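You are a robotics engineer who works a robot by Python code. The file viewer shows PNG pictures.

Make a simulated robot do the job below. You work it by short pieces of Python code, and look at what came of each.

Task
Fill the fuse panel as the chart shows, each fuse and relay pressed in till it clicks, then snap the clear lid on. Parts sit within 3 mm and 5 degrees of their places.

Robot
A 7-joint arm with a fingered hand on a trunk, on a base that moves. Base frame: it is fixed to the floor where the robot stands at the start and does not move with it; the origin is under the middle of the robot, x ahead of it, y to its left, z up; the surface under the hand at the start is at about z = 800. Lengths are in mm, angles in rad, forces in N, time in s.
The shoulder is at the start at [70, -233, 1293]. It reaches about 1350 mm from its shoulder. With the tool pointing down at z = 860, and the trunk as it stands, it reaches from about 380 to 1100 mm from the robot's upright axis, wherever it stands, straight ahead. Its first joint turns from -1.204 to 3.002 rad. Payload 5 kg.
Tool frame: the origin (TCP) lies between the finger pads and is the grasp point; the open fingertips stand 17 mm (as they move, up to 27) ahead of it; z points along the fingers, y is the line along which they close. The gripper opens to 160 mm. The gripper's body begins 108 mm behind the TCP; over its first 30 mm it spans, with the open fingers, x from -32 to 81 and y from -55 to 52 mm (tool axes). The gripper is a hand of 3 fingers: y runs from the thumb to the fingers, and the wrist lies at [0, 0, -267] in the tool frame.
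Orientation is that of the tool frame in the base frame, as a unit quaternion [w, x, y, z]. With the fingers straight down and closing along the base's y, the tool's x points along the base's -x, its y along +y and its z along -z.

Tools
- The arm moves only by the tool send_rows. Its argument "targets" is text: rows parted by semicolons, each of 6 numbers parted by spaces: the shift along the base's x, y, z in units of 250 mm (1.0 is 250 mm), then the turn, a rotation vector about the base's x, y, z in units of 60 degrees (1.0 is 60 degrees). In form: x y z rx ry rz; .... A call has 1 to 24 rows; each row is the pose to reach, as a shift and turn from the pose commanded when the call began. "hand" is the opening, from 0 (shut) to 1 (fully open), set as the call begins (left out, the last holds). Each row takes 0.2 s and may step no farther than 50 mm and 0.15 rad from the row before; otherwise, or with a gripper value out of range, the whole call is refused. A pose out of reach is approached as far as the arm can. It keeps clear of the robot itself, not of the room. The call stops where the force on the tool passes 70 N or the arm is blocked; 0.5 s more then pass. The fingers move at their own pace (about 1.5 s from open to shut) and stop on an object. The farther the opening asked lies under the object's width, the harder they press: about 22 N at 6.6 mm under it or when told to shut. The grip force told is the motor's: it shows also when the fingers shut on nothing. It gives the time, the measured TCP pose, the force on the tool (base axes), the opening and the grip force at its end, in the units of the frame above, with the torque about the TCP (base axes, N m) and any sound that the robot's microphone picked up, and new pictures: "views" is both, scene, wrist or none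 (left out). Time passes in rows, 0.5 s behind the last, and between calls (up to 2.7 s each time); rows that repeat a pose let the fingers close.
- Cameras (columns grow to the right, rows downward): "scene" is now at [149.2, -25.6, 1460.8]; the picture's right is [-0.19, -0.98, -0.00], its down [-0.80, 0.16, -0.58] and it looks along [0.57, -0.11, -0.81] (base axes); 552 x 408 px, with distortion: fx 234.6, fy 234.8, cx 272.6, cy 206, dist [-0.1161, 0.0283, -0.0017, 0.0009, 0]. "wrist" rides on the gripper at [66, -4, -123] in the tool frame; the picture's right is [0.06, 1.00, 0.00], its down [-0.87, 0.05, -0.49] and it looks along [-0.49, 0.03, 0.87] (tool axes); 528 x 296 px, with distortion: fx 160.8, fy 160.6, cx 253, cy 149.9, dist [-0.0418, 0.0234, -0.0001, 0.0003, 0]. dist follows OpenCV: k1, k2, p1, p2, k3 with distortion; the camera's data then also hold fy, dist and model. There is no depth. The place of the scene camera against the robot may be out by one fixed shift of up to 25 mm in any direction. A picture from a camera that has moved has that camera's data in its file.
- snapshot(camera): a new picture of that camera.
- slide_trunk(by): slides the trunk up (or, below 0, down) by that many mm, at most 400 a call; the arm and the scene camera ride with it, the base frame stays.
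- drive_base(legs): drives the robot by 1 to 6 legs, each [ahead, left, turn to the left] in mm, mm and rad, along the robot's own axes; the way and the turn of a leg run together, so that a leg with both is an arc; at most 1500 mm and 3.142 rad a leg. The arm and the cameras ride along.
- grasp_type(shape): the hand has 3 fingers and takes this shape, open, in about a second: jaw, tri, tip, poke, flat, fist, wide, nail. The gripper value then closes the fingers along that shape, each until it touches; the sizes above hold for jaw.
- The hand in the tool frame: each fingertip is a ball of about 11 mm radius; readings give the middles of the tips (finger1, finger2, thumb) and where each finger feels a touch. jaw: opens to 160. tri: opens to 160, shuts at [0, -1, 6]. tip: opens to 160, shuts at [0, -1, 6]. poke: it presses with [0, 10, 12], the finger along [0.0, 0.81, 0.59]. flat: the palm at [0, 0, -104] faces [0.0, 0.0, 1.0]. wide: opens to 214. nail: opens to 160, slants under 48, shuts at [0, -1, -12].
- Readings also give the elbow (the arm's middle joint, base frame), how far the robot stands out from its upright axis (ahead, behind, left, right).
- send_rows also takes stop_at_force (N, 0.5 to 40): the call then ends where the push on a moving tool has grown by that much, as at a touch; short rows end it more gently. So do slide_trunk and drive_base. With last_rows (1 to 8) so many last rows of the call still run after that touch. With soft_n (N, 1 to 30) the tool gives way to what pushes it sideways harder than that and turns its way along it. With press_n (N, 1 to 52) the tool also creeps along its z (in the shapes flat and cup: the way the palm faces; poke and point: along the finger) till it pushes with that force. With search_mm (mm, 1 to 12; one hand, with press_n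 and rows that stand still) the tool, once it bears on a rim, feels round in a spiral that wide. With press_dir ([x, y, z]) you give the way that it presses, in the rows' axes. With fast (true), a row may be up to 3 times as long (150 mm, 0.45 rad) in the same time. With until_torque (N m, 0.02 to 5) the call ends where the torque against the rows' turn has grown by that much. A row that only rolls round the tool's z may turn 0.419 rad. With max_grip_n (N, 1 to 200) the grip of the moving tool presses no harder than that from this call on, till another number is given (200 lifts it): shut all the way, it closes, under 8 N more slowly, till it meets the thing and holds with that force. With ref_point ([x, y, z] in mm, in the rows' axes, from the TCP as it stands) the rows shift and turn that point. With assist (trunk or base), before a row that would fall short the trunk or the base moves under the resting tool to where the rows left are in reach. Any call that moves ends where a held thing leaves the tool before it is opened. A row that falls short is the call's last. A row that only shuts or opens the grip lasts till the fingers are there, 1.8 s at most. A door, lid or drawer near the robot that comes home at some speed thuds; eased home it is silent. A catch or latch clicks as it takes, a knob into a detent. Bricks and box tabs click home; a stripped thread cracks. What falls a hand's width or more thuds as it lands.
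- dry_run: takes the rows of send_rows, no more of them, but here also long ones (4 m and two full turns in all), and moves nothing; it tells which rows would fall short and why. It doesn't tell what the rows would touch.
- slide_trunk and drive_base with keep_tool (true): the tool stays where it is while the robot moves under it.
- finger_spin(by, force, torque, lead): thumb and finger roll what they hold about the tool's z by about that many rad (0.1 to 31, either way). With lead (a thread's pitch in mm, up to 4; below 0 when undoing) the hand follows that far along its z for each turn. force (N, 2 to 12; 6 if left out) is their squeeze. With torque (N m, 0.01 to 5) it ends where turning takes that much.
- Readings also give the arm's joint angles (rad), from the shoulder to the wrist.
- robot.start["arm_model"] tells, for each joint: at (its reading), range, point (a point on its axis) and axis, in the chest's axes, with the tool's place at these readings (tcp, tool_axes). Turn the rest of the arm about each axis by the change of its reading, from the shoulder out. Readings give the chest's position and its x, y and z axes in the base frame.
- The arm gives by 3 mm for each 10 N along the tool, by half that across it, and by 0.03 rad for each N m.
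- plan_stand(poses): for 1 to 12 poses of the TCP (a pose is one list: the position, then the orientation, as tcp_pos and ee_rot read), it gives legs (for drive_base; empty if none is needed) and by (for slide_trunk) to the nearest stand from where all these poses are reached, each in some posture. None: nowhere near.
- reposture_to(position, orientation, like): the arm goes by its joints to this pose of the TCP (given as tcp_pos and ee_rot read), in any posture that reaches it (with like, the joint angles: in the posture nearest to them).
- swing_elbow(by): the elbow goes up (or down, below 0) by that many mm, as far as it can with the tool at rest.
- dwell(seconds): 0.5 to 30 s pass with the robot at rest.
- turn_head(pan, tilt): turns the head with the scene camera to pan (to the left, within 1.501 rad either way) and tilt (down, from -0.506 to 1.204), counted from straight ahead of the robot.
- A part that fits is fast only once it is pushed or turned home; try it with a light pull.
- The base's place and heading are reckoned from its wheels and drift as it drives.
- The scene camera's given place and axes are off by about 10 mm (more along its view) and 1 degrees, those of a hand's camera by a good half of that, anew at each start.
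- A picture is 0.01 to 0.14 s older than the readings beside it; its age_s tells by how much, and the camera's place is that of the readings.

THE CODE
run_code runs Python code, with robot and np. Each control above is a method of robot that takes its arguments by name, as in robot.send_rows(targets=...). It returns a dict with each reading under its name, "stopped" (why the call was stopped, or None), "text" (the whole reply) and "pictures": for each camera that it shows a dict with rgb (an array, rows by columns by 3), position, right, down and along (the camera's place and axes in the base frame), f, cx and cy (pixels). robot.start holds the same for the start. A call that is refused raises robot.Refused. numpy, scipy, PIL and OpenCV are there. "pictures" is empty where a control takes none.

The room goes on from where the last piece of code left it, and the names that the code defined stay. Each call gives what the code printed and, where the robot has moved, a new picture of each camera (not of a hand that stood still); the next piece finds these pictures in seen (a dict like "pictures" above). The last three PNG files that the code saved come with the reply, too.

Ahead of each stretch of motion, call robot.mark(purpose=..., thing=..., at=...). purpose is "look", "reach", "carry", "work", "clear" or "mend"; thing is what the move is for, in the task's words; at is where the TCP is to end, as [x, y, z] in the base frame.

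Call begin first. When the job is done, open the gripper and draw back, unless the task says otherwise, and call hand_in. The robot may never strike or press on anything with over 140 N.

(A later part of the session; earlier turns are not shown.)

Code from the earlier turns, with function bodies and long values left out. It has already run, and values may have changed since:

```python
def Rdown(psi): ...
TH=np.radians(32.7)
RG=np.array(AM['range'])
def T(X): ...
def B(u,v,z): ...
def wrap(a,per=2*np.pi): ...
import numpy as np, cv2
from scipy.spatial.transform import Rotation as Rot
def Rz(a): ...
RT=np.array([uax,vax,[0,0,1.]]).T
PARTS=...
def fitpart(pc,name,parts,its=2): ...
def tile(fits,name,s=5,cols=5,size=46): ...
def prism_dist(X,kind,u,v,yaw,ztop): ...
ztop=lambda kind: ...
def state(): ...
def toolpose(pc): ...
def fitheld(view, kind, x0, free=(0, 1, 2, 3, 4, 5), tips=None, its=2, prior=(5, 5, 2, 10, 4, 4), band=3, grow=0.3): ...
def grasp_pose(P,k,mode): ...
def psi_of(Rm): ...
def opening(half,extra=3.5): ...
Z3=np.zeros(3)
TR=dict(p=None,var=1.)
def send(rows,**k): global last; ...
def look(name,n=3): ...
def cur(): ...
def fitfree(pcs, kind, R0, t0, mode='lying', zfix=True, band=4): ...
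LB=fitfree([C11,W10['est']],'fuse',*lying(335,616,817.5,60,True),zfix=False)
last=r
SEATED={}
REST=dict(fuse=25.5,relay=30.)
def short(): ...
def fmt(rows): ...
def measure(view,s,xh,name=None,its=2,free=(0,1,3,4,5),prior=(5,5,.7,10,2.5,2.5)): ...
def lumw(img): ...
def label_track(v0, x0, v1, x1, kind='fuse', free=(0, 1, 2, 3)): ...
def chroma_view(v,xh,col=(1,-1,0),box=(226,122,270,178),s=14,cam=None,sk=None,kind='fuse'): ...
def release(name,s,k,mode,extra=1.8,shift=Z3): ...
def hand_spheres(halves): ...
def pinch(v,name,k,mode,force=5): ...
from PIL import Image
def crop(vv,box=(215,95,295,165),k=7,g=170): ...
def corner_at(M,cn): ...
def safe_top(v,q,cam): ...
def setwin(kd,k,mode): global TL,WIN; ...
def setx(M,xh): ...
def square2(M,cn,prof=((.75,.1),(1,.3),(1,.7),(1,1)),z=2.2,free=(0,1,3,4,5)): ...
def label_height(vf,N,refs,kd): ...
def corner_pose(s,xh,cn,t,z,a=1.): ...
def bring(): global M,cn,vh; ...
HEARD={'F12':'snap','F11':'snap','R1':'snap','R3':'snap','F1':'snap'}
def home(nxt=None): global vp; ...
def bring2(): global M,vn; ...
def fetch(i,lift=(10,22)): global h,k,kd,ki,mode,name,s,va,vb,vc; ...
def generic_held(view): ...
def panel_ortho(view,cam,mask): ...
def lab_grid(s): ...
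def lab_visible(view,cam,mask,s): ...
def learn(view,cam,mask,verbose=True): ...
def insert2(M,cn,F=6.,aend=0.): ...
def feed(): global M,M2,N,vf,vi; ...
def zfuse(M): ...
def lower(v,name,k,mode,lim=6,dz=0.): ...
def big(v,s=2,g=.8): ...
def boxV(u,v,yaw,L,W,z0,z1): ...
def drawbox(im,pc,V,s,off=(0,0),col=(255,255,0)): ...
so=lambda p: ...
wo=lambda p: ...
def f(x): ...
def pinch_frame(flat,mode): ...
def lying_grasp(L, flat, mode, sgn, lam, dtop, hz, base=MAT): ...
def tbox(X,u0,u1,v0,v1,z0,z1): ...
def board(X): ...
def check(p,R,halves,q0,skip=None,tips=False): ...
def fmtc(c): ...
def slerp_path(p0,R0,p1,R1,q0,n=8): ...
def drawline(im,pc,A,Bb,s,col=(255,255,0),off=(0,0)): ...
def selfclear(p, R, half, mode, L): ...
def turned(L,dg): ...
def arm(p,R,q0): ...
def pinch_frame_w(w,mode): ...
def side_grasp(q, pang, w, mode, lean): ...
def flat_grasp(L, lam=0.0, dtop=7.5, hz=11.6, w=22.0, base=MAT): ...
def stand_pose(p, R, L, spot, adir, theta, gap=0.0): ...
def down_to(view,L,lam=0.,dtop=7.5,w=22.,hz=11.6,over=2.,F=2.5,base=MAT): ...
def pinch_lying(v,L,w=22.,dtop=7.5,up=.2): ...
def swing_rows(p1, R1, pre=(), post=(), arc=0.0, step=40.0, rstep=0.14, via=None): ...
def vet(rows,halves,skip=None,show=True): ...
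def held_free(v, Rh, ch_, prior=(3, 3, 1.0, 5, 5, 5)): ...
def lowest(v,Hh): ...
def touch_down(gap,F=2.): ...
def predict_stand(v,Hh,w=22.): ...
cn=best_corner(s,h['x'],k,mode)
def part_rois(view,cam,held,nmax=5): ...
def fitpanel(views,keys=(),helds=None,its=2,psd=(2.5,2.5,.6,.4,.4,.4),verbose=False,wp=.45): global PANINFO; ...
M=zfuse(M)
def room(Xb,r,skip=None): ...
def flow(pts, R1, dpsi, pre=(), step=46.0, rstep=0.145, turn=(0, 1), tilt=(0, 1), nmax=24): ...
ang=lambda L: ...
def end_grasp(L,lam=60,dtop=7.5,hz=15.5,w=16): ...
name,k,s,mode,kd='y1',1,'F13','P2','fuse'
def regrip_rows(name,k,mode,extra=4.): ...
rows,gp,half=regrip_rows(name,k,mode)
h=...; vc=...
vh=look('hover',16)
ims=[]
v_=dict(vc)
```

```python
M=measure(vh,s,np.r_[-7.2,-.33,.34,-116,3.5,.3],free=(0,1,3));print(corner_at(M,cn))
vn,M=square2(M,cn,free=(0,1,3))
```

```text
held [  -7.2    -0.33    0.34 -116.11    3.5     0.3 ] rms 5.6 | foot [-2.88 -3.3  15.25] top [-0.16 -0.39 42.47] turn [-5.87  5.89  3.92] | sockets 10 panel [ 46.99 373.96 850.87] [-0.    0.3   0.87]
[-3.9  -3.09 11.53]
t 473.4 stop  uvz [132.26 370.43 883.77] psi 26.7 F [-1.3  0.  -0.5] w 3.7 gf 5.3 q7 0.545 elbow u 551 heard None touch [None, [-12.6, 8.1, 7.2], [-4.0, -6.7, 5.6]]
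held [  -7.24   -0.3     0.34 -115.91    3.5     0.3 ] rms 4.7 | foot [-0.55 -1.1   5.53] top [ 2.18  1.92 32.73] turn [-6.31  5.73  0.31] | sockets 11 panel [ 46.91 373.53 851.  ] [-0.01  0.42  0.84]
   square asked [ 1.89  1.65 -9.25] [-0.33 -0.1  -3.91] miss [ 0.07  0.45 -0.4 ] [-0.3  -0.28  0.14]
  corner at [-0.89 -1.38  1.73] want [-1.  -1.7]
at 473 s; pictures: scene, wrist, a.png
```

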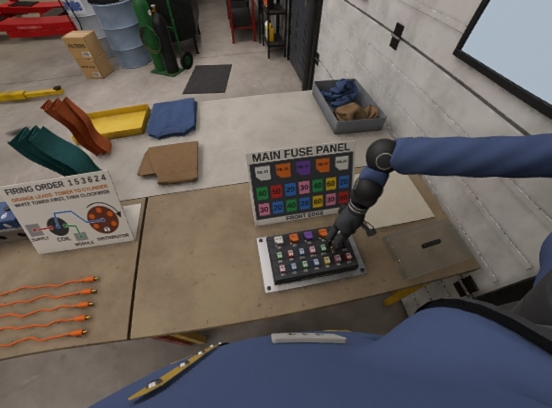

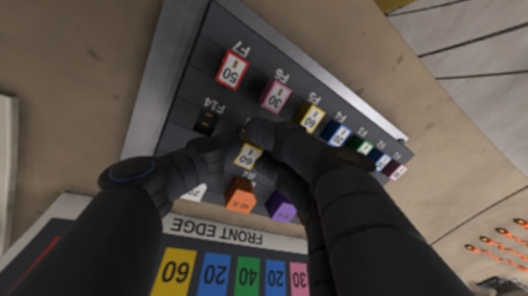

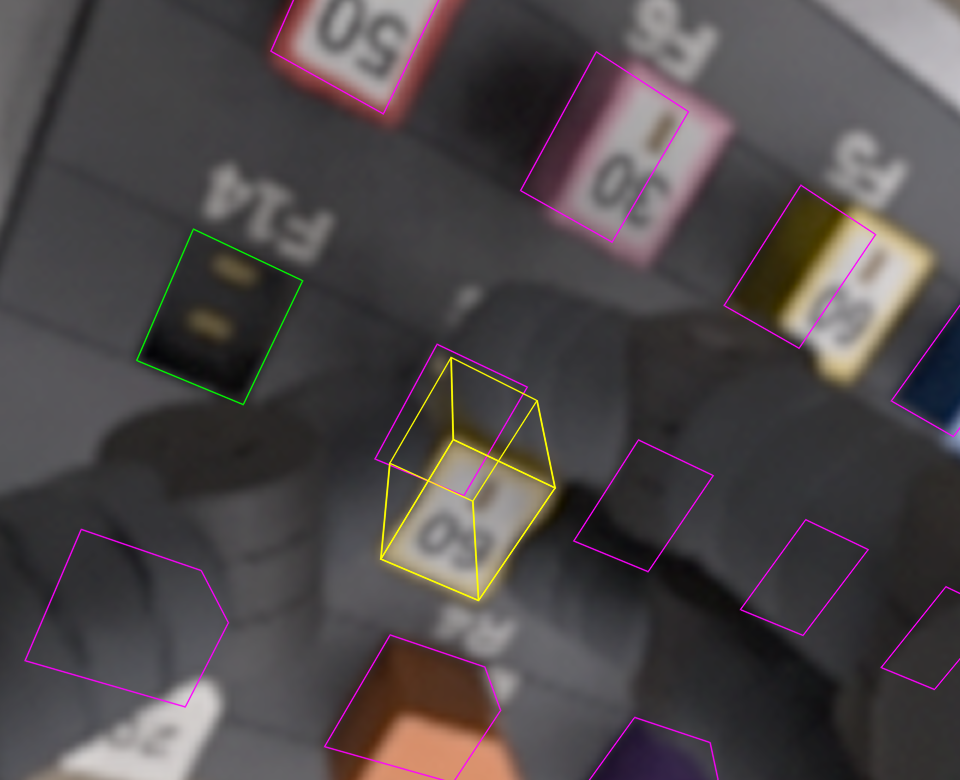

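```python
M=zfuse(M);M0=M;vi,M2=insert2(M,cn)
print(label_track(vn,M0['xh'],vi,M2['xh'],kind=kd))
if M2['top'][2]<REST[kd]+1.4 and M2['xh'][0]>M0['xh'][0]-1.5 and np.abs(M2['top'][:2]).max()<2.3 and last['force'][2]<4.5:
    M=M2;vf,N=release(name,s,k,mode,extra=1.5)
```

```text
t 475.6 stop  uvz [131.   368.59 875.48] psi 26.7 F [-0.6  0.6  2.5] w 3.8 gf 5.1 q7 0.642 elbow u 541 heard None touch [None, [-11.4, 8.0, 7.1], [-3.5, -6.2, 5.4]]
held [  -7.71   -0.46    0.34 -116.39    3.5     0.3 ] rms 5.2 | foot [ 1.99  2.58 -1.82] top [ 1.93  2.47 25.68] turn [ 0.23 -0.11 -0.55] | sockets 11 panel [ 45.85 372.21 850.23] [-0.    0.44  0.88]
   insert asked [-1.72 -2.   -8.51] [ 6.31 -5.73 -0.31] miss [1.43 1.98 0.67] [ 0.23 -0.11 -0.07]
(array([  -8.41,   -0.44,    1.58, -117.49,    3.5 ,    0.3 ]), 3.81)
at 476 s; pictures: scene, wrist, a.png
```

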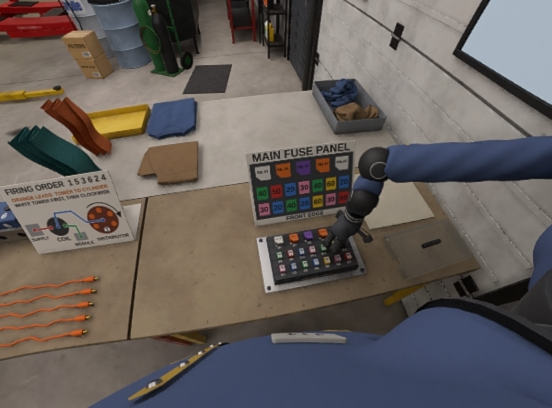

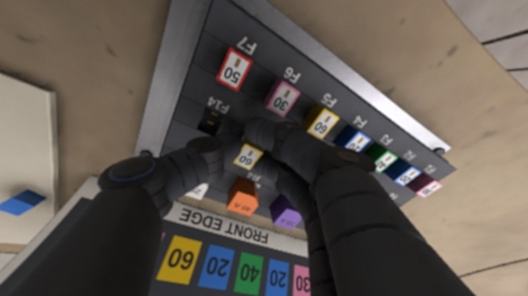

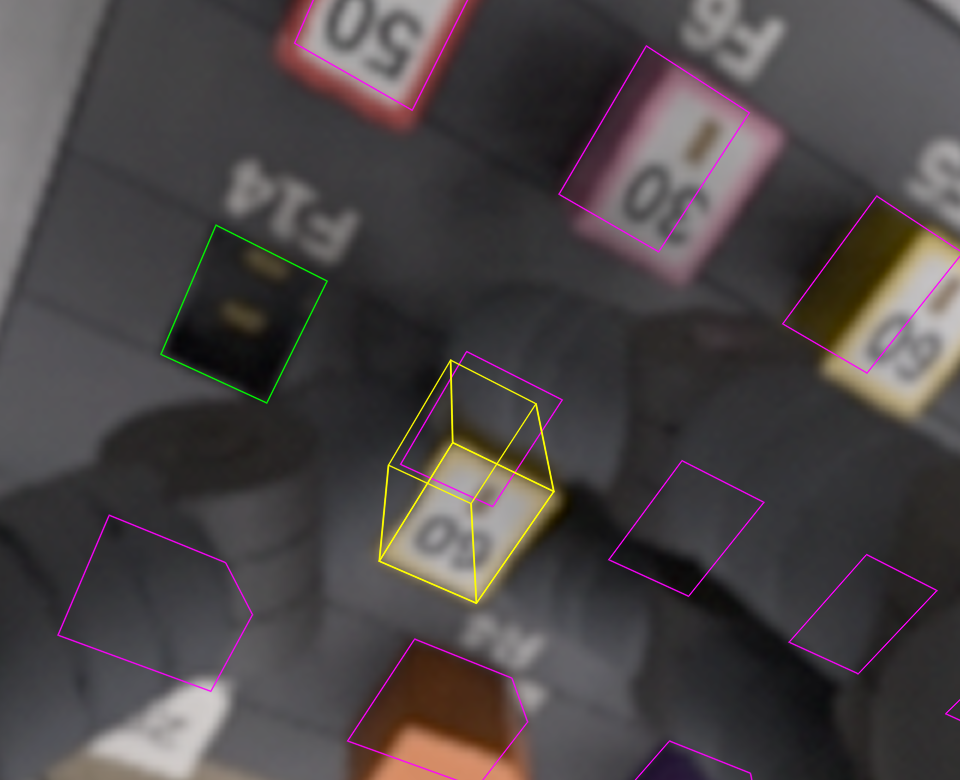

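```python
M=M2
d=M['Rpan']@np.array([-1.1,-1.8,0.1]);r=send([(d*.6,Z3),(d,Z3)],stop_at_force=4);short()
vf,N=release(name,s,k,mode,extra=1.5)
Image.fromarray(crop(vf,(190,80,330,200),7,110)).save('c.png')
```

```text
t 476.4 stop  uvz [129.96 367.29 875.7 ] psi 26.7 F [1.4 1.2 1.4] w 3.8 gf 4.9 q7 0.649 elbow u 540 heard None touch [None, [-12.4, 7.7, 7.1], [-4.2, -6.8, 6.3]]
t 478.4 stop  uvz [129.89 367.22 895.79] psi 26.8 F [ 0.5 -0.4  0.9] w 15.1 gf 0.1 q7 0.679 elbow u 543 heard None touch None
F13 top at [ 0.34 -0.27 25.49] sd [0.08 0.08 0.  ] turn [1.52 2.12 0.34] rms 3.6 tool [ 2.74 -7.29 45.44]
at 478 s; pictures: scene, wrist, b.png, c.png
```

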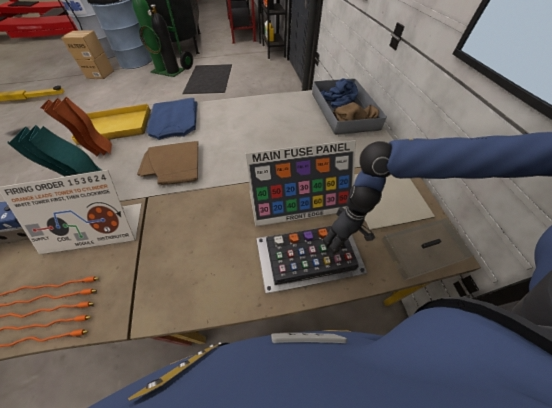

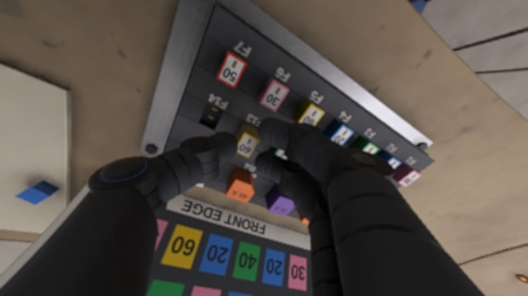

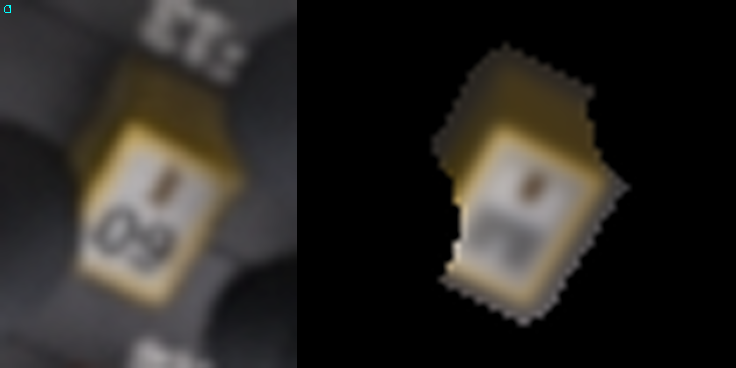

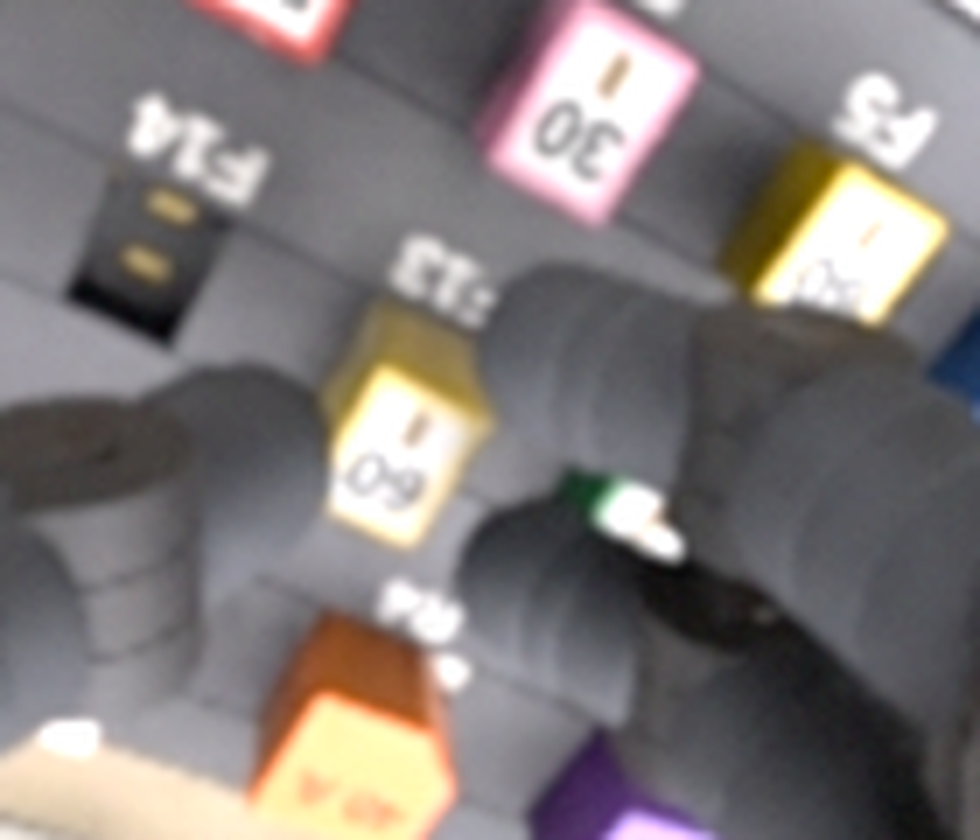

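```python
try:
    VP13=[vf,vi]
except Exception as e: print(e)
home()
print(SEATED.keys() if hasattr(SEATED,'keys') else SEATED); print(HEARD)
```

```text
t 481.5 stop stopped in row 12: the force on the tool changed b uvz [121.89 372.01 883.8 ] psi 26.8 F [1.4 1.7 4.1] w 0.1 gf 5.2 q7 0.684 elbow u 533 heard snap touch [None, None, [1.0, -3.7, 11.8]]
  tool over panel 33.8 heard snap tips [[15.1, 7.3, 5.1], [-14.7, 5.9, 6.4], [-0.4, -6.0, 3.5]]
dict_keys(['F12', 'F11', 'R1', 'R3', 'F1', 'F2', 'F3', 'F10', 'R2', 'F4', 'R5', 'R4', 'F9', 'F5', 'F6', 'F7', 'F8', 'F13'])
{'F12': 'snap', 'F11': 'snap', 'R1': 'snap', 'R3': 'snap', 'F1': 'snap', 'F2': 'snap', 'F3': 'snap', 'F10': 'snap', 'R2': 'snap', 'F4': 'snap', 'R5': 'snap', 'R4': 'snap', 'F9': 'snap', 'F5': 'snap', 'F6': 'snap', 'F7': 'snap', 'F8': 'snap', 'F13': 'snap'}
at 481 s; pictures: scene, wrist
```

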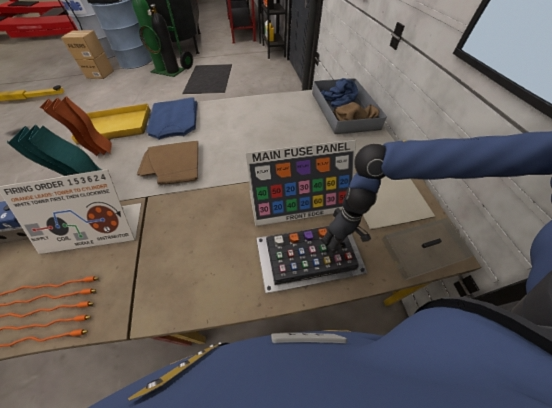

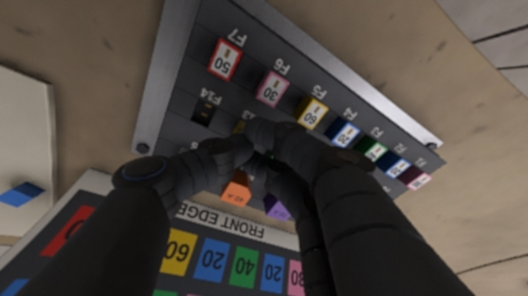

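```python
import inspect
print(LB); print(state())
```

```text
{'R': array([[ 0.  ,  0.04,  1.  ],
       [ 0.  , -1.  ,  0.04],
       [ 1.  ,  0.  ,  0.  ]]), 't': array([712.2 ,  51.57, 815.48]), 'c': array([698.46,  51.04, 815.48]), 'rms': np.float64(3.198371028157203), 'fits': {'0': {'roi': <ROI object at 0x7f5889fce2b0>, 'model': array([[[210.36, 142.91, 118.09],
        [198.45, 134.31, 111.32],
        [187.01, 126.07, 104.75],
        ...,
        [ 78.22,  55.53,   3.91],
        [ 83.06,  59.5 ,   4.36],
        [ 88.38,  63.82,   5.02]],

       [[210.81, 146.94, 123.96],
        [199.  , 138.39, 117.28],
        [187.68, 130.2 , 110.81],
        ...,
        [ 82.47,  61.47,  12.96],
        [ 87.42,  65.49,  13.51],
        [ 92.85,  69.87,  14.26]],

       [[211.11, 150.68, 129.41],
        [199.41, 142.19, 122.82],
        [188.2 , 134.05, 116.43],
        ...,
        [ 86.58,  67.13,  21.58],
        [ 91.64,  71.21,  22.22],
        [ 97.17,  75.64,  23.06]],

       ...,

       [[142.68, 119.64,  74.89],
        [134.44, 112.89,  71.2 ],
        [126.69, 106.5 ,  67.72],
        ...,
        [139.87,  97.4 ,  68.82],
        [148.41, 103.23,  72.37],
        [157.42, 109.41,  76.12]],

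       [[138.11, 113.97,  66.04],
        [129.99, 107.28,  62.45],
        [122.36, 100.95,  59.06],
        ...,
        [139.1 ,  93.63,  63.16],
        [147.74,  99.52,  66.79],
        [156.87, 105.76,  70.63]],

       [[133.39, 108.  ,  56.76],
        [125.38, 101.37,  53.26],
        [117.86,  95.1 ,  49.96],
        ...,
        [138.18,  89.58,  57.05],
        [146.93,  95.52,  60.78],
        [156.16, 101.82,  64.71]]], shape=(37, 38, 3))}, '1': {'roi': <ROI object at 0x7f5889fce410>, 'model': array([[[ 58.39,  44.63,  24.79],
        [ 55.41,  42.37,  23.72],
        [ 52.6 ,  40.26,  22.73],
        ...,
        [ 86.21,  75.04,  48.75],
        [ 90.7 ,  78.89,  51.04],
        [ 95.36,  82.88,  53.42]],

       [[ 67.47,  53.8 ,  34.7 ],
        [ 64.37,  51.43,  33.53],
        [ 61.46,  49.21,  32.44],
        ...,
        [ 90.58,  79.53,  54.41],
        [ 94.95,  83.27,  56.59],
        [ 99.5 ,  87.15,  58.86]],

       [[ 76.23,  62.64,  44.24],
        [ 73.02,  60.17,  42.97],
        [ 69.99,  57.84,  41.78],
        ...,
        [ 94.63,  83.71,  59.69],
        [ 98.89,  87.33,  61.78],
        [103.33,  91.1 ,  63.94]],

       ...,

       [[190.97, 177.71, 156.67],
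        [184.29, 171.78, 152.26],
        [177.78, 166.  , 147.92],
        ...,
        [ 63.38,  53.83,  40.08],
        [ 64.17,  54.  ,  39.02],
        [ 65.13,  54.32,  38.05]],

       [[189.61, 176.29, 154.39],
        [182.82, 170.25, 149.87],
        [176.2 , 164.35, 145.43],
        ...,
        [ 57.32,  47.72,  33.53],
        [ 57.99,  47.79,  32.37],
        [ 58.84,  48.  ,  31.3 ]],

       [[187.94, 174.54, 151.73],
        [181.03, 168.39, 147.11],
        [174.3 , 162.38, 142.57],
        ...,
        [ 50.93,  41.3 ,  26.61],
        [ 51.49,  41.25,  25.35],
        [ 52.23,  41.35,  24.18]]], shape=(36, 45, 3))}}}
t 481.5 stop stopped in row 12: the force on the tool changed by as much as was asked; the commanded pose now lies on the row's line, as far along as the tool got uvz [122.97 371.33 883.83] psi 26.81 tilt [-3.5  -1.08] F [1.44 1.69 4.1 ] w 0.1 gf 5.2 
  tips [[15.1, 7.3, 5.1], [-14.7, 5.9, 6.4], [-0.4, -6.0, 3.5]] q [1.215, 1.077, -1.744, 2.283, -1.25, -0.405, 0.684] elbow [ 533.  264. 1361.]
   {'touch': [None, None, [1.0, -3.7, 11.8]], 'heard': 'snap', 'stopped in row 12': "the force on the tool changed by as much as was asked; the commanded pose now lies on the row's line, as far along as the tool got"}
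None
at 481 s; pictures: none, as the robot has not moved
```

```python
print(RG.T)
q0=np.array(last['joint angles'])
for lam,dtop,hz in [(0,7.5,11.6),(4,7.5,11.6),(4,6,12.),(8,7.5,11.6),(-4,7.5,11.6)]:
    pg,Rg,half=flat_grasp(LB,lam,dtop,hz)
    qq=q0.copy();qq[6]=-2.4
    c=check(pg,Rg,[half+4]*3,qq,LB);print(lam,dtop,hz,T(pg).round(1),round(psi_of(Rg),1),c['q'].round(2),round(c['err'],1),c['elbow'].round(),{a:round(b,1) for a,b in c['d'].items() if b<40})
```

```text
[[-1.15 -0.4  -2.57  0.03 -1.47 -2.01 -3.  ]
 [ 2.97  2.57  2.57  2.51  1.47  2.01  3.  ]]
0 7.5 11.6 [339.3 629.3 827.6] -2.7 [ 1.36  1.01 -1.86  1.54 -1.13 -0.12 -2.46] 0.0 [ 512.  308. 1385.] {'mat': 0.4, 'table': 6.3, 'board': -3.2, 'foot': 24.7}
4 7.5 11.6 [339.6 629.8 827.1] -2.7 [ 1.39  0.98 -1.91  1.48 -1.14 -0.02 -2.48] 0.0 [ 502.  322. 1392.] {'mat': -1.1, 'table': 4.8, 'board': 1.9, 'foot': 25.0}
4 6 12.0 [340.3 631.  827.5] -2.7 [ 1.39  0.98 -1.91  1.47 -1.14 -0.01 -2.48] 0.0 [ 502.  323. 1392.] {'mat': -0.7, 'table': 5.2, 'board': 2.7, 'foot': 25.8}
8 7.5 11.6 [339.8 630.2 826.5] -2.7 [ 1.41  0.95 -1.96  1.42 -1.15  0.08 -2.5 ] 0.0 [ 491.  337. 1397.] {'mat': -3.2, 'table': 2.7, 'board': 7.5, 'foot': 25.3}
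-4 7.5 11.6 [339.  628.7 828.1] -2.7 [ 1.32  1.03 -1.82  1.59 -1.12 -0.21 -2.44] 0.0 [ 520.  294. 1378.] {'mat': 0.3, 'table': 6.2, 'board': -7.3, 'foot': 24.2}
at 481 s; pictures: none, as the robot has not moved
```

```python
pg,Rg,half=flat_grasp(LB,4,6.5,11.8)
S_=hand_spheres([half+4]*3);X=(pg+S_[:,:3]@Rg.T)@RT;d=board(X)-S_[:,3];o=np.argsort(d)[:6];print(np.c_[S_[o],X[o],d[o]].round(1))
qq=q0.copy();qq[6]=-2.4;qg=check(pg,Rg,[half]*3,qq,LB)['q']
def path_eval(pa,Ra,pb,Rb,q,half,n=10,skip=LB):
    w=Rot.from_matrix(Rb@Ra.T).as_rotvec();worst={};mg=9;eu=0;er=0;q7=[q[6]]
    for t in np.linspace(0,1,n+1)[1:]:
        c=check(pa+(pb-pa)*t+[0,0,15*np.sin(np.pi*t)],Rot.from_rotvec(w*t).as_matrix()@Ra,[half]*3,q,skip);q=c['q'];mg=min(mg,c['mg'][:6].min());eu=max(eu,c['elbow'][0]);er=max(er,c['err']);q7.append(q[6])
        for a,b in c['d'].items(): worst[a]=min(worst.get(a,1e9),b)
    return q,np.unwrap(q7),mg,eu,er,worst,np.degrees(np.linalg.norm(w))
for adir in (0,20,40,60,80,100,120):
  for spot in ((380,600),(430,640),(430,560)):
    ps,Rs=stand_pose(pg,Rg,LB,spot,adir,14)
    q,q7,mg,eu,er,worst,an=path_eval(pg+[0,0,15],Rg,ps,Rs,qg,half)
    print(adir,spot,'turn',round(an),'q',q.round(2),'q7',q7.min().round(2),q7.max().round(2),'mg',round(mg,2),'eu',round(eu),'er',round(er,1),{a:round(b) for a,b in worst.items() if b<15})
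```

```text
[[   0.   -22.  -136.5   36.   318.4  644.7  963.1    2.4]
 [   0.   -38.  -108.5   16.   302.6  644.8  935.    10.9]
 [   0.   -44.1  -93.2   15.8  296.5  644.4  919.8   12.1]
 [   0.   -50.2  -78.    15.5  290.5  644.1  904.5   16.5]
 [   0.     0.  -196.5   45.   340.3  646.4 1023.2   19.4]
 [   0.   -56.3  -62.8   15.2  284.4  643.7  889.2   23. ]]
0 (380, 600) turn 94 q [ 1.42  0.23 -2.57  1.32 -1.47 -0.24 -0.56] q7 -2.48 -0.56 mg 0.0 eu 507 er 181.2 {'mat': 12, 'board': -52, 'wedge': -55}
0 (430, 640) turn 94 q [ 1.39  0.29 -2.57  1.18 -1.47 -0.32 -0.71] q7 -2.48 -0.71 mg 0.0 eu 506 er 130.5 {'mat': 12, 'board': -52, 'wedge': -55}
0 (430, 560) turn 94 q [ 1.43  0.32 -2.57  1.41 -1.47 -0.31 -0.51] q7 -2.48 -0.51 mg 0.0 eu 510 er 181.7 {'mat': 12, 'board': -28, 'wedge': -55}
20 (380, 600) turn 84 q [ 1.44  0.27 -2.57  1.56 -1.47 -0.58 -0.47] q7 -2.48 -0.47 mg 0.0 eu 516 er 202.0 {'mat': 12, 'board': -34, 'wedge': -29}
20 (430, 640) turn 84 q [ 1.42  0.38 -2.57  1.43 -1.47 -0.7  -0.65] q7 -2.48 -0.65 mg 0.0 eu 516 er 121.9 {'mat': 12, 'board': -33, 'wedge': -52}
20 (430, 560) turn 84 q [ 1.43  0.36 -2.57  1.63 -1.47 -0.66 -0.42] q7 -2.48 -0.42 mg 0.0 eu 524 er 218.2 {'mat': 12, 'board': -1, 'wedge': 12, 'panel': 1}
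40 (380, 600) turn 78 q [ 0.91  0.98 -1.74  1.8  -0.7  -1.76 -2.16] q7 -2.8 -1.98 mg 0.25 eu 539 er 0.0 {'mat': 13, 'board': -16, 'panel': -2}
40 (430, 640) turn 78 q [ 1.07  0.97 -1.91  1.71 -0.77 -1.62 -2.05] q7 -2.85 -2.05 mg 0.32 eu 546 er 0.0 {'mat': 12, 'board': -10, 'panel': 6}
40 (430, 560) turn 78 q [ 0.97  1.05 -1.85  1.83 -0.81 -1.73 -1.99] q7 -2.66 -1.99 mg 0.28 eu 562 er 0.0 {'mat': 12, 'board': 0, 'panel': 4}
60 (380, 600) turn 76 q [-0.27  0.47 -0.17  1.86  0.72 -0.55  1.54] q7 -4.75 -2.42 mg 0.34 eu 571 er 0.0 {'mat': 13, 'board': -11, 'panel': 12}
60 (430, 640) turn 76 q [-0.15  0.73 -0.39  1.76  0.78 -0.65  1.81] q7 -4.48 -2.44 mg 0.34 eu 572 er 0.0 {'mat': 12, 'board': 4}
60 (430, 560) turn 76 q [-0.36  0.62 -0.18  1.88  0.73 -0.56  1.7 ] q7 -4.59 -2.43 mg 0.34 eu 586 er 0.0 {'mat': 12, 'board': 0}
80 (380, 600) turn 78 q [-0.11  1.09 -0.78  1.84  0.77 -0.49  2.13] q7 -4.16 -2.48 mg 0.35 eu 588 er 0.0 {'mat': 12, 'board': -8, 'lid': 14}
80 (430, 640) turn 78 q [ 0.01  1.14 -0.86  1.74  0.69 -0.47  2.27] q7 -4.01 -2.48 mg 0.35 eu 589 er 0.0 {'mat': 12, 'board': 4}
80 (430, 560) turn 78 q [-0.17  1.2  -0.82  1.84  0.83 -0.45  2.23] q7 -4.05 -2.48 mg 0.35 eu 601 er 0.0 {'mat': 12, 'board': 1, 'lid': -3}
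100 (380, 600) turn 85 q [ 0.01  1.26 -0.97  1.76  0.64 -0.14  2.3 ] q7 -3.98 -2.48 mg 0.36 eu 601 er 0.0 {'mat': 12, 'board': -6, 'lid': 12}
100 (430, 640) turn 85 q [ 0.06  1.26 -0.95  1.64  0.55 -0.07  2.38] q7 -3.91 -2.48 mg 0.36 eu 600 er 0.0 {'mat': 12, 'board': 4}
100 (430, 560) turn 85 q [-0.05  1.33 -1.01  1.73  0.72 -0.08  2.37] q7 -3.91 -2.48 mg 0.36 eu 610 er 0.0 {'mat': 12, 'board': 1, 'lid': -6}
120 (380, 600) turn 94 q [ 0.07  1.31 -0.99  1.62  0.46  0.28  2.31] q7 -3.97 -2.48 mg 0.37 eu 607 er 0.0 {'mat': 12, 'board': -5, 'lid': 13}
120 (430, 640) turn 94 q [ 0.12  1.27 -0.93  1.48  0.38  0.38  2.35] q7 -3.94 -2.48 mg 0.37 eu 604 er 0.0 {'mat': 12, 'board': 5}
120 (430, 560) turn 94 q [ 0.02  1.36 -1.02  1.58  0.57  0.35  2.38] q7 -3.91 -2.48 mg 0.37 eu 614 er 0.0 {'mat': 12, 'board': 1, 'lid': -4}
at 481 s; pictures: none, as the robot has not moved
```

```python
p0,R0=cur();R0=R0.as_matrix()
def rel(p,R): return (p-p0,Rot.from_matrix(R@R0.T).as_rotvec())
y0=psi_of(R0);y1=psi_of(Rg);dy=wrap(y1-y0);print(np.degrees(dy))
base_rows=[rel(B(200,420,930),Rdown(y0+dy/3).as_matrix()),rel(B(340,520,930),Rdown(y0+2*dy/3).as_matrix()),rel(pg+[10,0,50],Rg),rel(pg,Rg),rel(pg+[0,0,15],Rg)]
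for adir in (30,38,45,52):
  for spot in ((450,660),(500,660),(500,600),(560,640)):
    ps,Rs=stand_pose(pg,Rg,LB,spot,adir,14)
    q,q7,mg,eu,er,worst,an=path_eval(pg+[0,0,15],Rg,ps,Rs,qg,half)
    w=Rot.from_matrix(Rs@Rg.T).as_rotvec();pa=pg+[0,0,15]
    rows=base_rows+[rel(pa+(ps-pa)*t+[0,0,15*np.sin(np.pi*t)],Rot.from_rotvec(w*t).as_matrix()@Rg) for t in np.linspace(0,1,7)[1:]]
    dr=robot.dry_run(targets=fmt(rows))
    print(adir,spot,'turn',round(an),'q',q.round(2),'q7',q7.min().round(2),'mg',round(mg,2),'eu',round(eu),'er',round(er,1),{a:round(b) for a,b in worst.items() if b<30},'|',dr['text'].split('\n')[0][:150])
print(dr.keys())
```

```text
144.92482635707125
30 (450, 660) turn 81 q [ 1.41  0.48 -2.57  1.47 -1.47 -0.96 -0.76] q7 -2.48 mg 0.0 eu 525 er 62.7 {'mat': 12, 'table': 18, 'board': -23, 'wedge': -31} | would fall short: row 11 (row 11: joint 3, 5 at its end (1 is at the shoulder); short by 6.0 mm and 0.105 rad; another posture of the arm reaches the 
30 (500, 660) turn 81 q [ 0.92  1.01 -1.65  1.58 -0.56 -1.6  -2.33] q7 -2.74 mg 0.29 eu 533 er 0.0 {'mat': 12, 'table': 18, 'board': 6, 'wedge': 11} | every row is in reach
30 (500, 600) turn 81 q [ 0.86  1.07 -1.62  1.69 -0.62 -1.66 -2.24] q7 -2.68 mg 0.27 eu 548 er 0.0 {'mat': 12, 'table': 18, 'board': 8} | every row is in reach
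30 (560, 640) turn 81 q [ 0.98  1.09 -1.86  1.59  0.11 -1.51 -2.84] q7 -2.91 mg 0.32 eu 554 er 0.0 {'mat': 12, 'table': 18, 'board': 12} | every row is in reach
38 (450, 660) turn 79 q [ 1.08  0.97 -1.9   1.65 -0.7  -1.58 -2.12] q7 -2.83 mg 0.32 eu 541 er 0.0 {'mat': 12, 'table': 18, 'board': -2, 'wedge': 6, 'panel': 25} | every row is in reach
38 (500, 660) turn 79 q [ 1.01  1.01 -2.05  1.59  0.9  -1.47  2.78] q7 -3.6 mg 0.32 eu 553 er 0.0 {'mat': 12, 'table': 18, 'board': 7} | every row is in reach
38 (500, 600) turn 79 q [ 1.21  1.04 -2.16  1.73 -0.56 -1.56 -2.1 ] q7 -3.61 mg 0.32 eu 568 er 0.0 {'mat': 12, 'table': 18, 'board': 9} | every row is in reach
38 (560, 640) turn 79 q [ 0.57  1.07 -1.47  1.55  1.07 -1.25  2.4 ] q7 -3.89 mg 0.32 eu 567 er 0.0 {'mat': 12, 'table': 18, 'board': 14} | every row is in reach
45 (450, 660) turn 77 q [-0.05  0.32 -0.07  1.67  0.85 -0.57  1.37] q7 -4.91 mg 0.33 eu 553 er 0.0 {'mat': 12, 'table': 18, 'board': 4, 'panel': 12} | every row is in reach
45 (500, 660) turn 77 q [-0.01  0.68 -0.42  1.62  0.97 -0.78  1.73] q7 -4.55 mg 0.33 eu 563 er 0.0 {'mat': 12, 'table': 18, 'board': 8} | every row is in reach
45 (500, 600) turn 77 q [-0.18  0.39 -0.01  1.74  0.79 -0.59  1.47] q7 -4.81 mg 0.33 eu 576 er 0.0 {'mat': 12, 'table': 18, 'board': 9} | every row is in reach
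45 (560, 640) turn 77 q [ 0.11  0.98 -0.8   1.59  0.96 -0.94  2.15] q7 -4.14 mg 0.33 eu 576 er 0.0 {'mat': 12, 'table': 18, 'board': 15} | every row is in reach
52 (450, 660) turn 76 q [-0.1   0.55 -0.25  1.7   0.82 -0.65  1.62] q7 -4.67 mg 0.33 eu 564 er 0.0 {'mat': 12, 'table': 18, 'board': 5} | every row is in reach
52 (500, 660) turn 76 q [-0.    0.85 -0.58  1.65  0.88 -0.79  1.97] q7 -4.32 mg 0.33 eu 571 er 0.0 {'mat': 12, 'table': 18, 'board': 9} | would fall short: row 11 (row 11: joint 3, 7 at its end (1 is at the shoulder); short by 4.0 mm and 0.035 rad; another posture of the arm reaches the 
52 (500, 600) turn 76 q [-0.23  0.68 -0.24  1.75  0.8  -0.66  1.77] q7 -4.52 mg 0.33 eu 583 er 0.0 {'mat': 12, 'table': 18, 'board': 9, 'lid': 24} | would fall short: row 11 (row 11: joint 3, 7 at its end (1 is at the shoulder); short by 18.0 mm and 0.175 rad; another posture of the arm reaches the
52 (560, 640) turn 76 q [ 0.06  1.04 -0.78  1.62  0.84 -0.83  2.25] q7 -4.03 mg 0.33 eu 583 er 0.0 {'mat': 12, 'table': 18, 'board': 15} | would fall short: row 11 (row 11: joint 3, 7 at its end (1 is at the shoulder); short by 9.0 mm and 0.07 rad; another posture of the arm reaches the l
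dict_keys(['stopped', 'text', 'would fall short', 'fingertips at the last pose, as now bent (base frame)', 'pictures'])
at 481 s; pictures: scene, wrist
```

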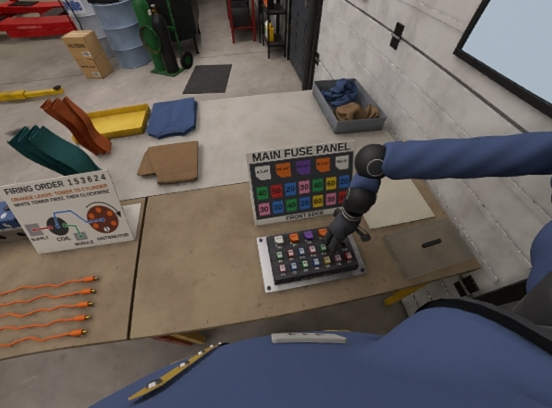

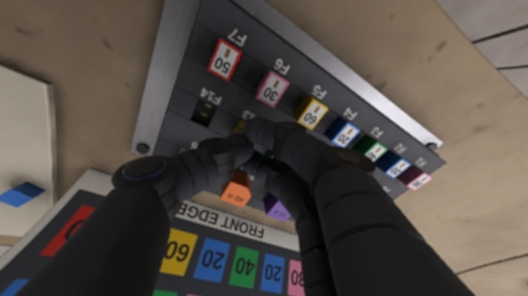

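```python
lam,dtop,hz=4.,6.5,11.8
pg,Rg,half=flat_grasp(LB,lam,dtop,hz);hov=T(pg)+[7,-2,36]
rows,fast=flow([[250,410,925],[365,520,915],[372,605,890],hov],Rg,dy,pre=[(0,0,9),(3,0,24)],turn=(0,.85),tilt=(.4,.95))
print(len(rows),fast);ok=vet(rows,[half+4]*3,None)
if ok:
    robot.mark(purpose='mend',thing='blue 20 A fuse that lies on its side',at=B(*hov).tolist())
    r=send(rows,hand=opening(half,4),**({'fast':True} if fast else {}));short()
    va=look('hover',3)
    Fl=fitfree([va['est']],'fuse',LB['R'],LB['t']);print(T(Fl['c']),ang(Fl),Fl['rms'],T(LB['c']),ang(LB));tile(Fl['fits'],'b.png',8,1)
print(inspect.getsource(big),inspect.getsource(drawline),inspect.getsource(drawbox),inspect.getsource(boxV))
```

```text
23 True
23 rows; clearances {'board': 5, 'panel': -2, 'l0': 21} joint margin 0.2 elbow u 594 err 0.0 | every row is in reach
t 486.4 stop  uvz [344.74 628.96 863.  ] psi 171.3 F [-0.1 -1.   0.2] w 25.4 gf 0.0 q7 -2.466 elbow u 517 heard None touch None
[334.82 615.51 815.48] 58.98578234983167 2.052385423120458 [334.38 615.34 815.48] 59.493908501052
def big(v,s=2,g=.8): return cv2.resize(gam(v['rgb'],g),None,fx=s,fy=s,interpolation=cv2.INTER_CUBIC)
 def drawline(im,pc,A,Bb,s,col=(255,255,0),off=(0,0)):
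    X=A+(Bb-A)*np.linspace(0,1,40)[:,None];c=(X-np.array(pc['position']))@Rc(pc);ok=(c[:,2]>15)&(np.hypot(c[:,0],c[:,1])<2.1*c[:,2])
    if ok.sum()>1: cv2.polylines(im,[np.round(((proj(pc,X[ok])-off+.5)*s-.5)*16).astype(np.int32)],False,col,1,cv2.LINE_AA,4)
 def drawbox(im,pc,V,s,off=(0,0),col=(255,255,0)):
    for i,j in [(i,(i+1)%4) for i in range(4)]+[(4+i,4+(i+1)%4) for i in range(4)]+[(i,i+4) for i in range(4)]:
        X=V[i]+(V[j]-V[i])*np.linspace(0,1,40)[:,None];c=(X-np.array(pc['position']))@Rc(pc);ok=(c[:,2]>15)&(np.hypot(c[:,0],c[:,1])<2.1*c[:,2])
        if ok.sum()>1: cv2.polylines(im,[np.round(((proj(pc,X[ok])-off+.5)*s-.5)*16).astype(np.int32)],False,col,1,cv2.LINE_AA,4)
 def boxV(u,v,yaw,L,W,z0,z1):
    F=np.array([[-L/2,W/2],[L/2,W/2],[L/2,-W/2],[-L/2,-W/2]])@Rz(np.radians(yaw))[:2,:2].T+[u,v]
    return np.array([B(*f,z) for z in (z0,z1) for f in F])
at 486 s; pictures: scene, wrist, b.png
```

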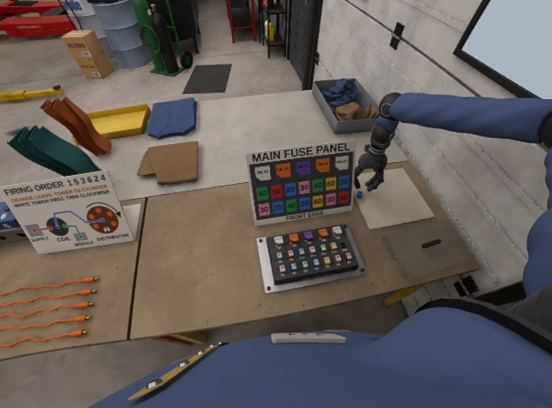

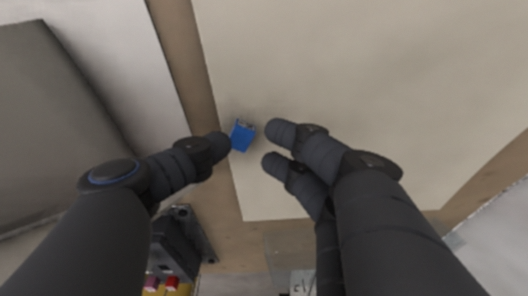

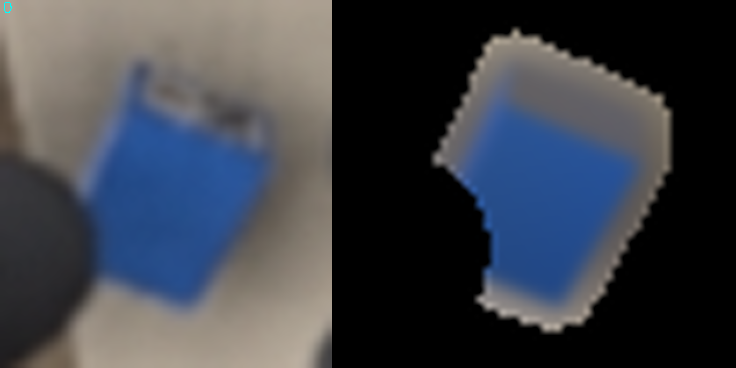

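```python
pc=va['est'];im=big(va,2)
for u_,col in ((280,(255,255,0)),(275,(0,255,255))):
    drawline(im,pc,B(u_,541,808),B(u_,700,1062),2,col)
Image.fromarray(im).save('a.png');print(T(pc['position']))
S_=hand_spheres([half+4]*3);pt,Rt_=toolpose(pc);X=(pt+S_[:,:3]@Rt_.T)@RT;print((board(X)-S_[:,3]).min())
```

```text
[354.8  698.01 968.14]
2.628936953183892
at 486 s; pictures: a.png
```

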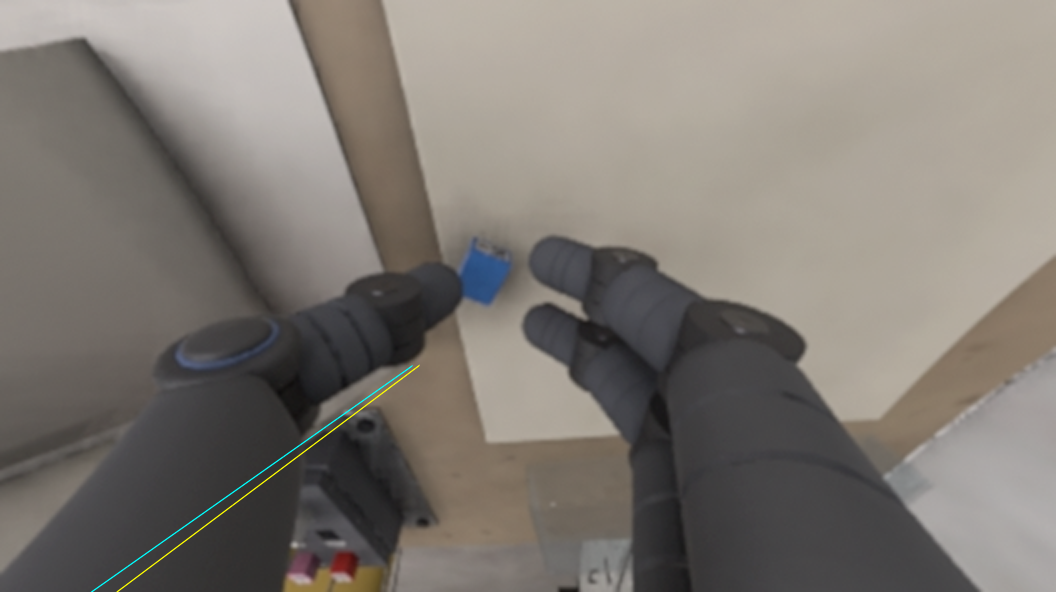

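```python
robot.mark(purpose='mend',thing='blue 20 A fuse that lies on its side',at=pg.tolist())
vb=down_to(va,LB,lam,dtop,22.,hz)
Fl=fitfree([vb['est']],'fuse',LB['R'],LB['t']);tile(Fl['fits'],'b.png',8,1)
p0,R0=toolpose(vb['est']);m,Ft,half=pinch_frame_w(22,'P2');print('pinch point in the fuse',Fl['R'].T@(p0+R0@m-Fl['c']),'axis',Fl['R'].T@R0@Ft[:,0],T(Fl['c']),ang(Fl))
Image.fromarray(crop(vb,(190,90,330,210),6,.8)).save('a.png')
```

```text
move [ -4.33   3.27 -34.57] [ 0.1  -0.03 -0.11]
t 489.4 stop stopped in row 8: the force on the tool changed by uvz [340.91 631.16 828.6 ] psi 171.2 F [-0.3 -0.1  1.4] w 23.4 gf 0.1 q7 -2.484 elbow u 508 heard None touch [[21.0, 21.9, 19.3], None, [7.2, -26.7, 18.7]]
pinch point in the fuse [ 4.81 -0.2  10.6 ] axis [-0.  1. -0.] [334.   614.58 815.48] 59.271374699283335
at 489 s; pictures: scene, wrist, b.png, a.png
```

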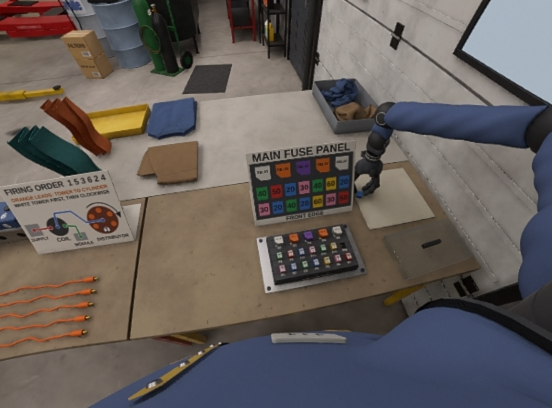

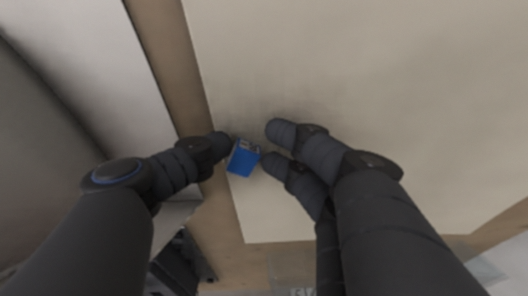

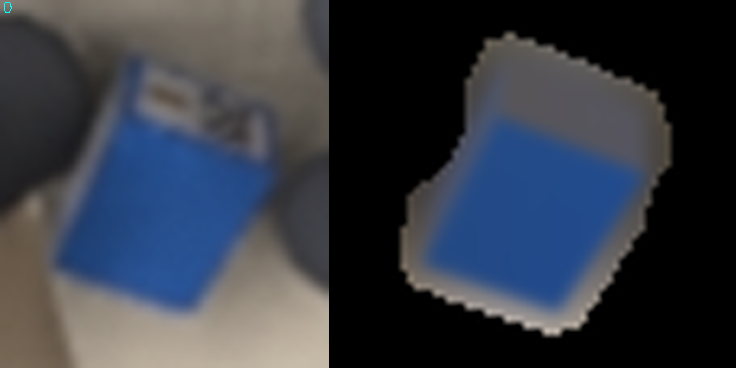

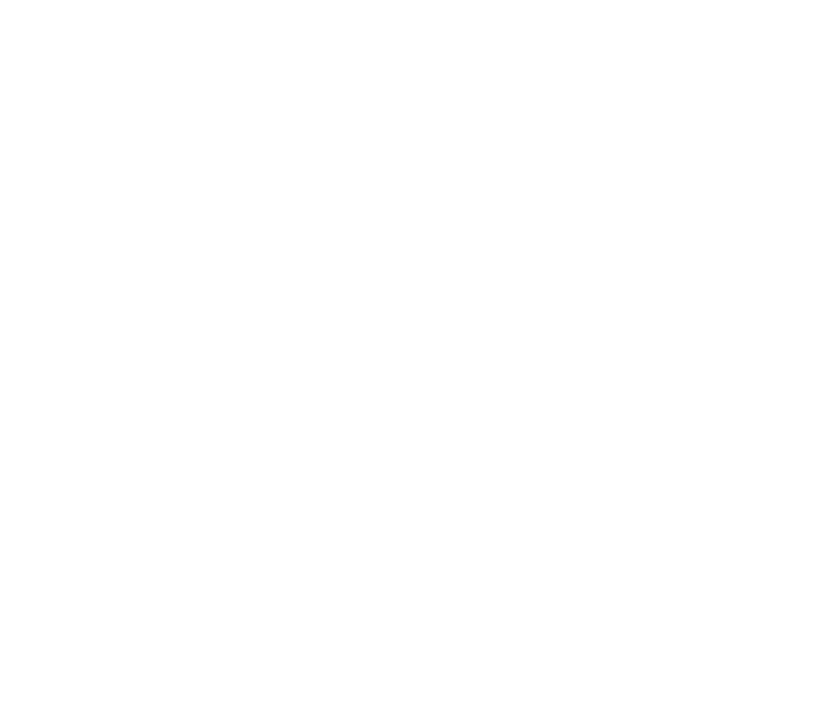

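```python
vc=pinch_lying(vb,LB,22.,7.)
pt,Rt_=toolpose(vc['est']);pt=pt-[0,0,.85];LH=dict(R=Rt_.T@LB['R'],c=Rt_.T@(LB['c']-pt));print(LH)
```

```text
t 490.4 stop  uvz [340.13 629.38 828.15] psi 171.1 F [ 1.2 -0.1  2.4] w 12.7 gf 0.2 q7 -2.478 elbow u 506 heard None touch [[20.4, 8.8, 17.8], [-10.7, 10.9, 6.6], [-3.3, -10.0, 6.2]]
t 491.2 stop  uvz [340.07 629.33 827.92] psi 171.2 F [-0.5  0.2  1.1] w 12.2 gf 5.5 q7 -2.48 elbow u 510 heard None touch [None, [-11.7, 10.9, 5.6], [-3.9, -9.4, 4.4]]
pinch point in the fuse [ 4.25 -1.59  8.73] axis [0.   1.   0.08] [[15.0, 8.0, 5.6], [-14.7, 19.2, 7.6], [0.7, -19.3, 4.1]]
{'R': array([[-0.08, -0.45,  0.89],
       [ 0.01,  0.89,  0.46],
       [-1.  ,  0.05, -0.07]]), 'c': array([-15.6 ,  -2.89,  12.74])}
at 491 s; pictures: scene, wrist, b.png
```

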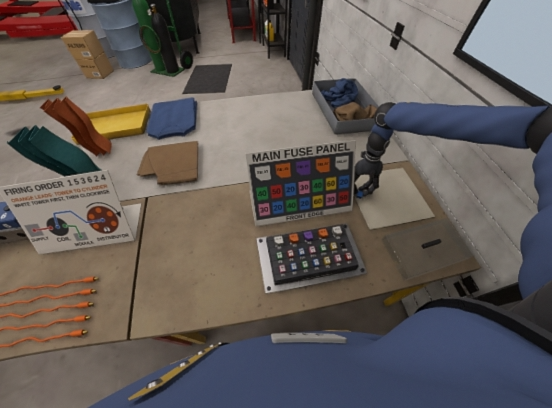

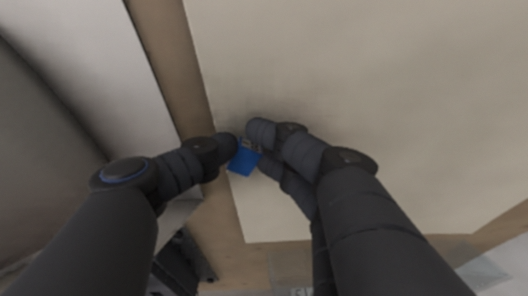

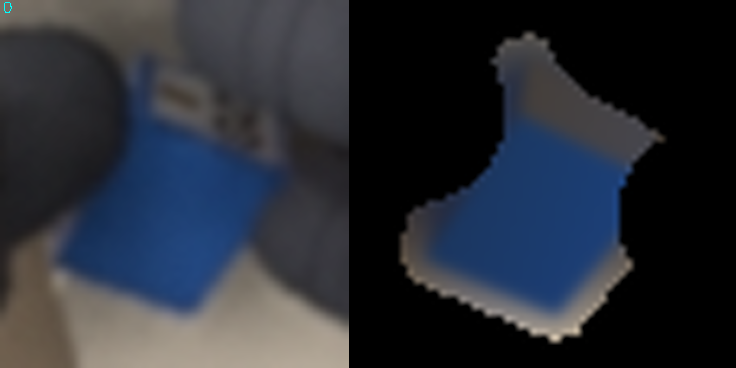

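```python
qg=np.array(last['joint angles'])
for adir in (140,155,170,185):
  for spot in ((400,600),(430,610)):
    ps,Rs=stand_pose(pt,Rt_,LB,spot,adir,14)
    Rv=Rz(np.radians(adir-ang(LB)))@Rt_;qq=qg.copy();qq[6]=2.;qv=check(B(*spot,880),Rv,[half]*3,qq,LB)['q']
    q,q7,mg,eu,er,worst,an=path_eval(B(*spot,880),Rv,ps,Rs,qv,half)
    gp,Rg2,h2=grasp_pose(['fuse',*spot,adir-180],0,'P1')
    print(adir,spot,'qv7',qv[6].round(2),'q',q.round(2),'q7',q7.max().round(2),'mg',round(mg,2),'eu',round(eu),'er',round(er,1),{a:round(b) for a,b in worst.items() if b<30},'regrip psi',round(np.degrees(wrap(psi_of(Rg2)-TH))),check(gp,Rg2,[h2]*3,qv,LB)['q'][6].round(2))
```

```text
140 (400, 600) qv7 2.31 q [ 0.13  1.27 -0.88  1.4   0.14  0.74  2.07] q7 2.31 mg 0.36 eu 608 er 0.0 {'mat': 7, 'table': 13, 'lid': 25} regrip psi -152 3.08
140 (430, 610) qv7 2.24 q [ 0.14  1.25 -0.84  1.33  0.09  0.8   2.06] q7 2.24 mg 0.36 eu 607 er 0.0 {'mat': 7, 'table': 13, 'lid': 26} regrip psi -152 3.02
155 (400, 600) qv7 2.04 q [ 0.29  1.19 -0.83  1.2  -0.42  1.01  1.65] q7 2.04 mg 0.36 eu 600 er 0.0 {'mat': 7, 'table': 13} regrip psi -137 2.81
155 (430, 610) qv7 1.98 q [ 0.37  1.17 -0.89  1.1  -0.48  1.08  1.6 ] q7 1.98 mg 0.36 eu 597 er 0.0 {'mat': 7, 'table': 13} regrip psi -137 2.75
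170 (400, 600) qv7 1.77 q [ 0.79  1.12 -1.44  0.97 -0.63  1.3   1.38] q7 1.77 mg 0.36 eu 587 er 0.0 {'mat': 7, 'table': 13} regrip psi -122 2.55
170 (430, 610) qv7 1.71 q [ 0.86  1.09 -1.56  0.87 -0.53  1.39  1.44] q7 1.71 mg 0.36 eu 584 er 0.0 {'mat': 7, 'table': 13, 'wall': 29} regrip psi -122 2.49
185 (400, 600) qv7 1.5 q [ 1.05  1.   -1.99  0.81 -0.1   1.58  1.7 ] q7 1.7 mg 0.35 eu 573 er 0.0 {'mat': 7, 'table': 13} regrip psi -107 2.28
185 (430, 610) qv7 1.43 q [ 0.97  0.96 -1.92  0.65  0.19  1.69  1.97] q7 1.97 mg 0.32 eu 571 er 0.0 {'mat': 7, 'table': 13, 'wall': 21} regrip psi -107 2.22
at 491 s; pictures: none, as the robot has not moved
```

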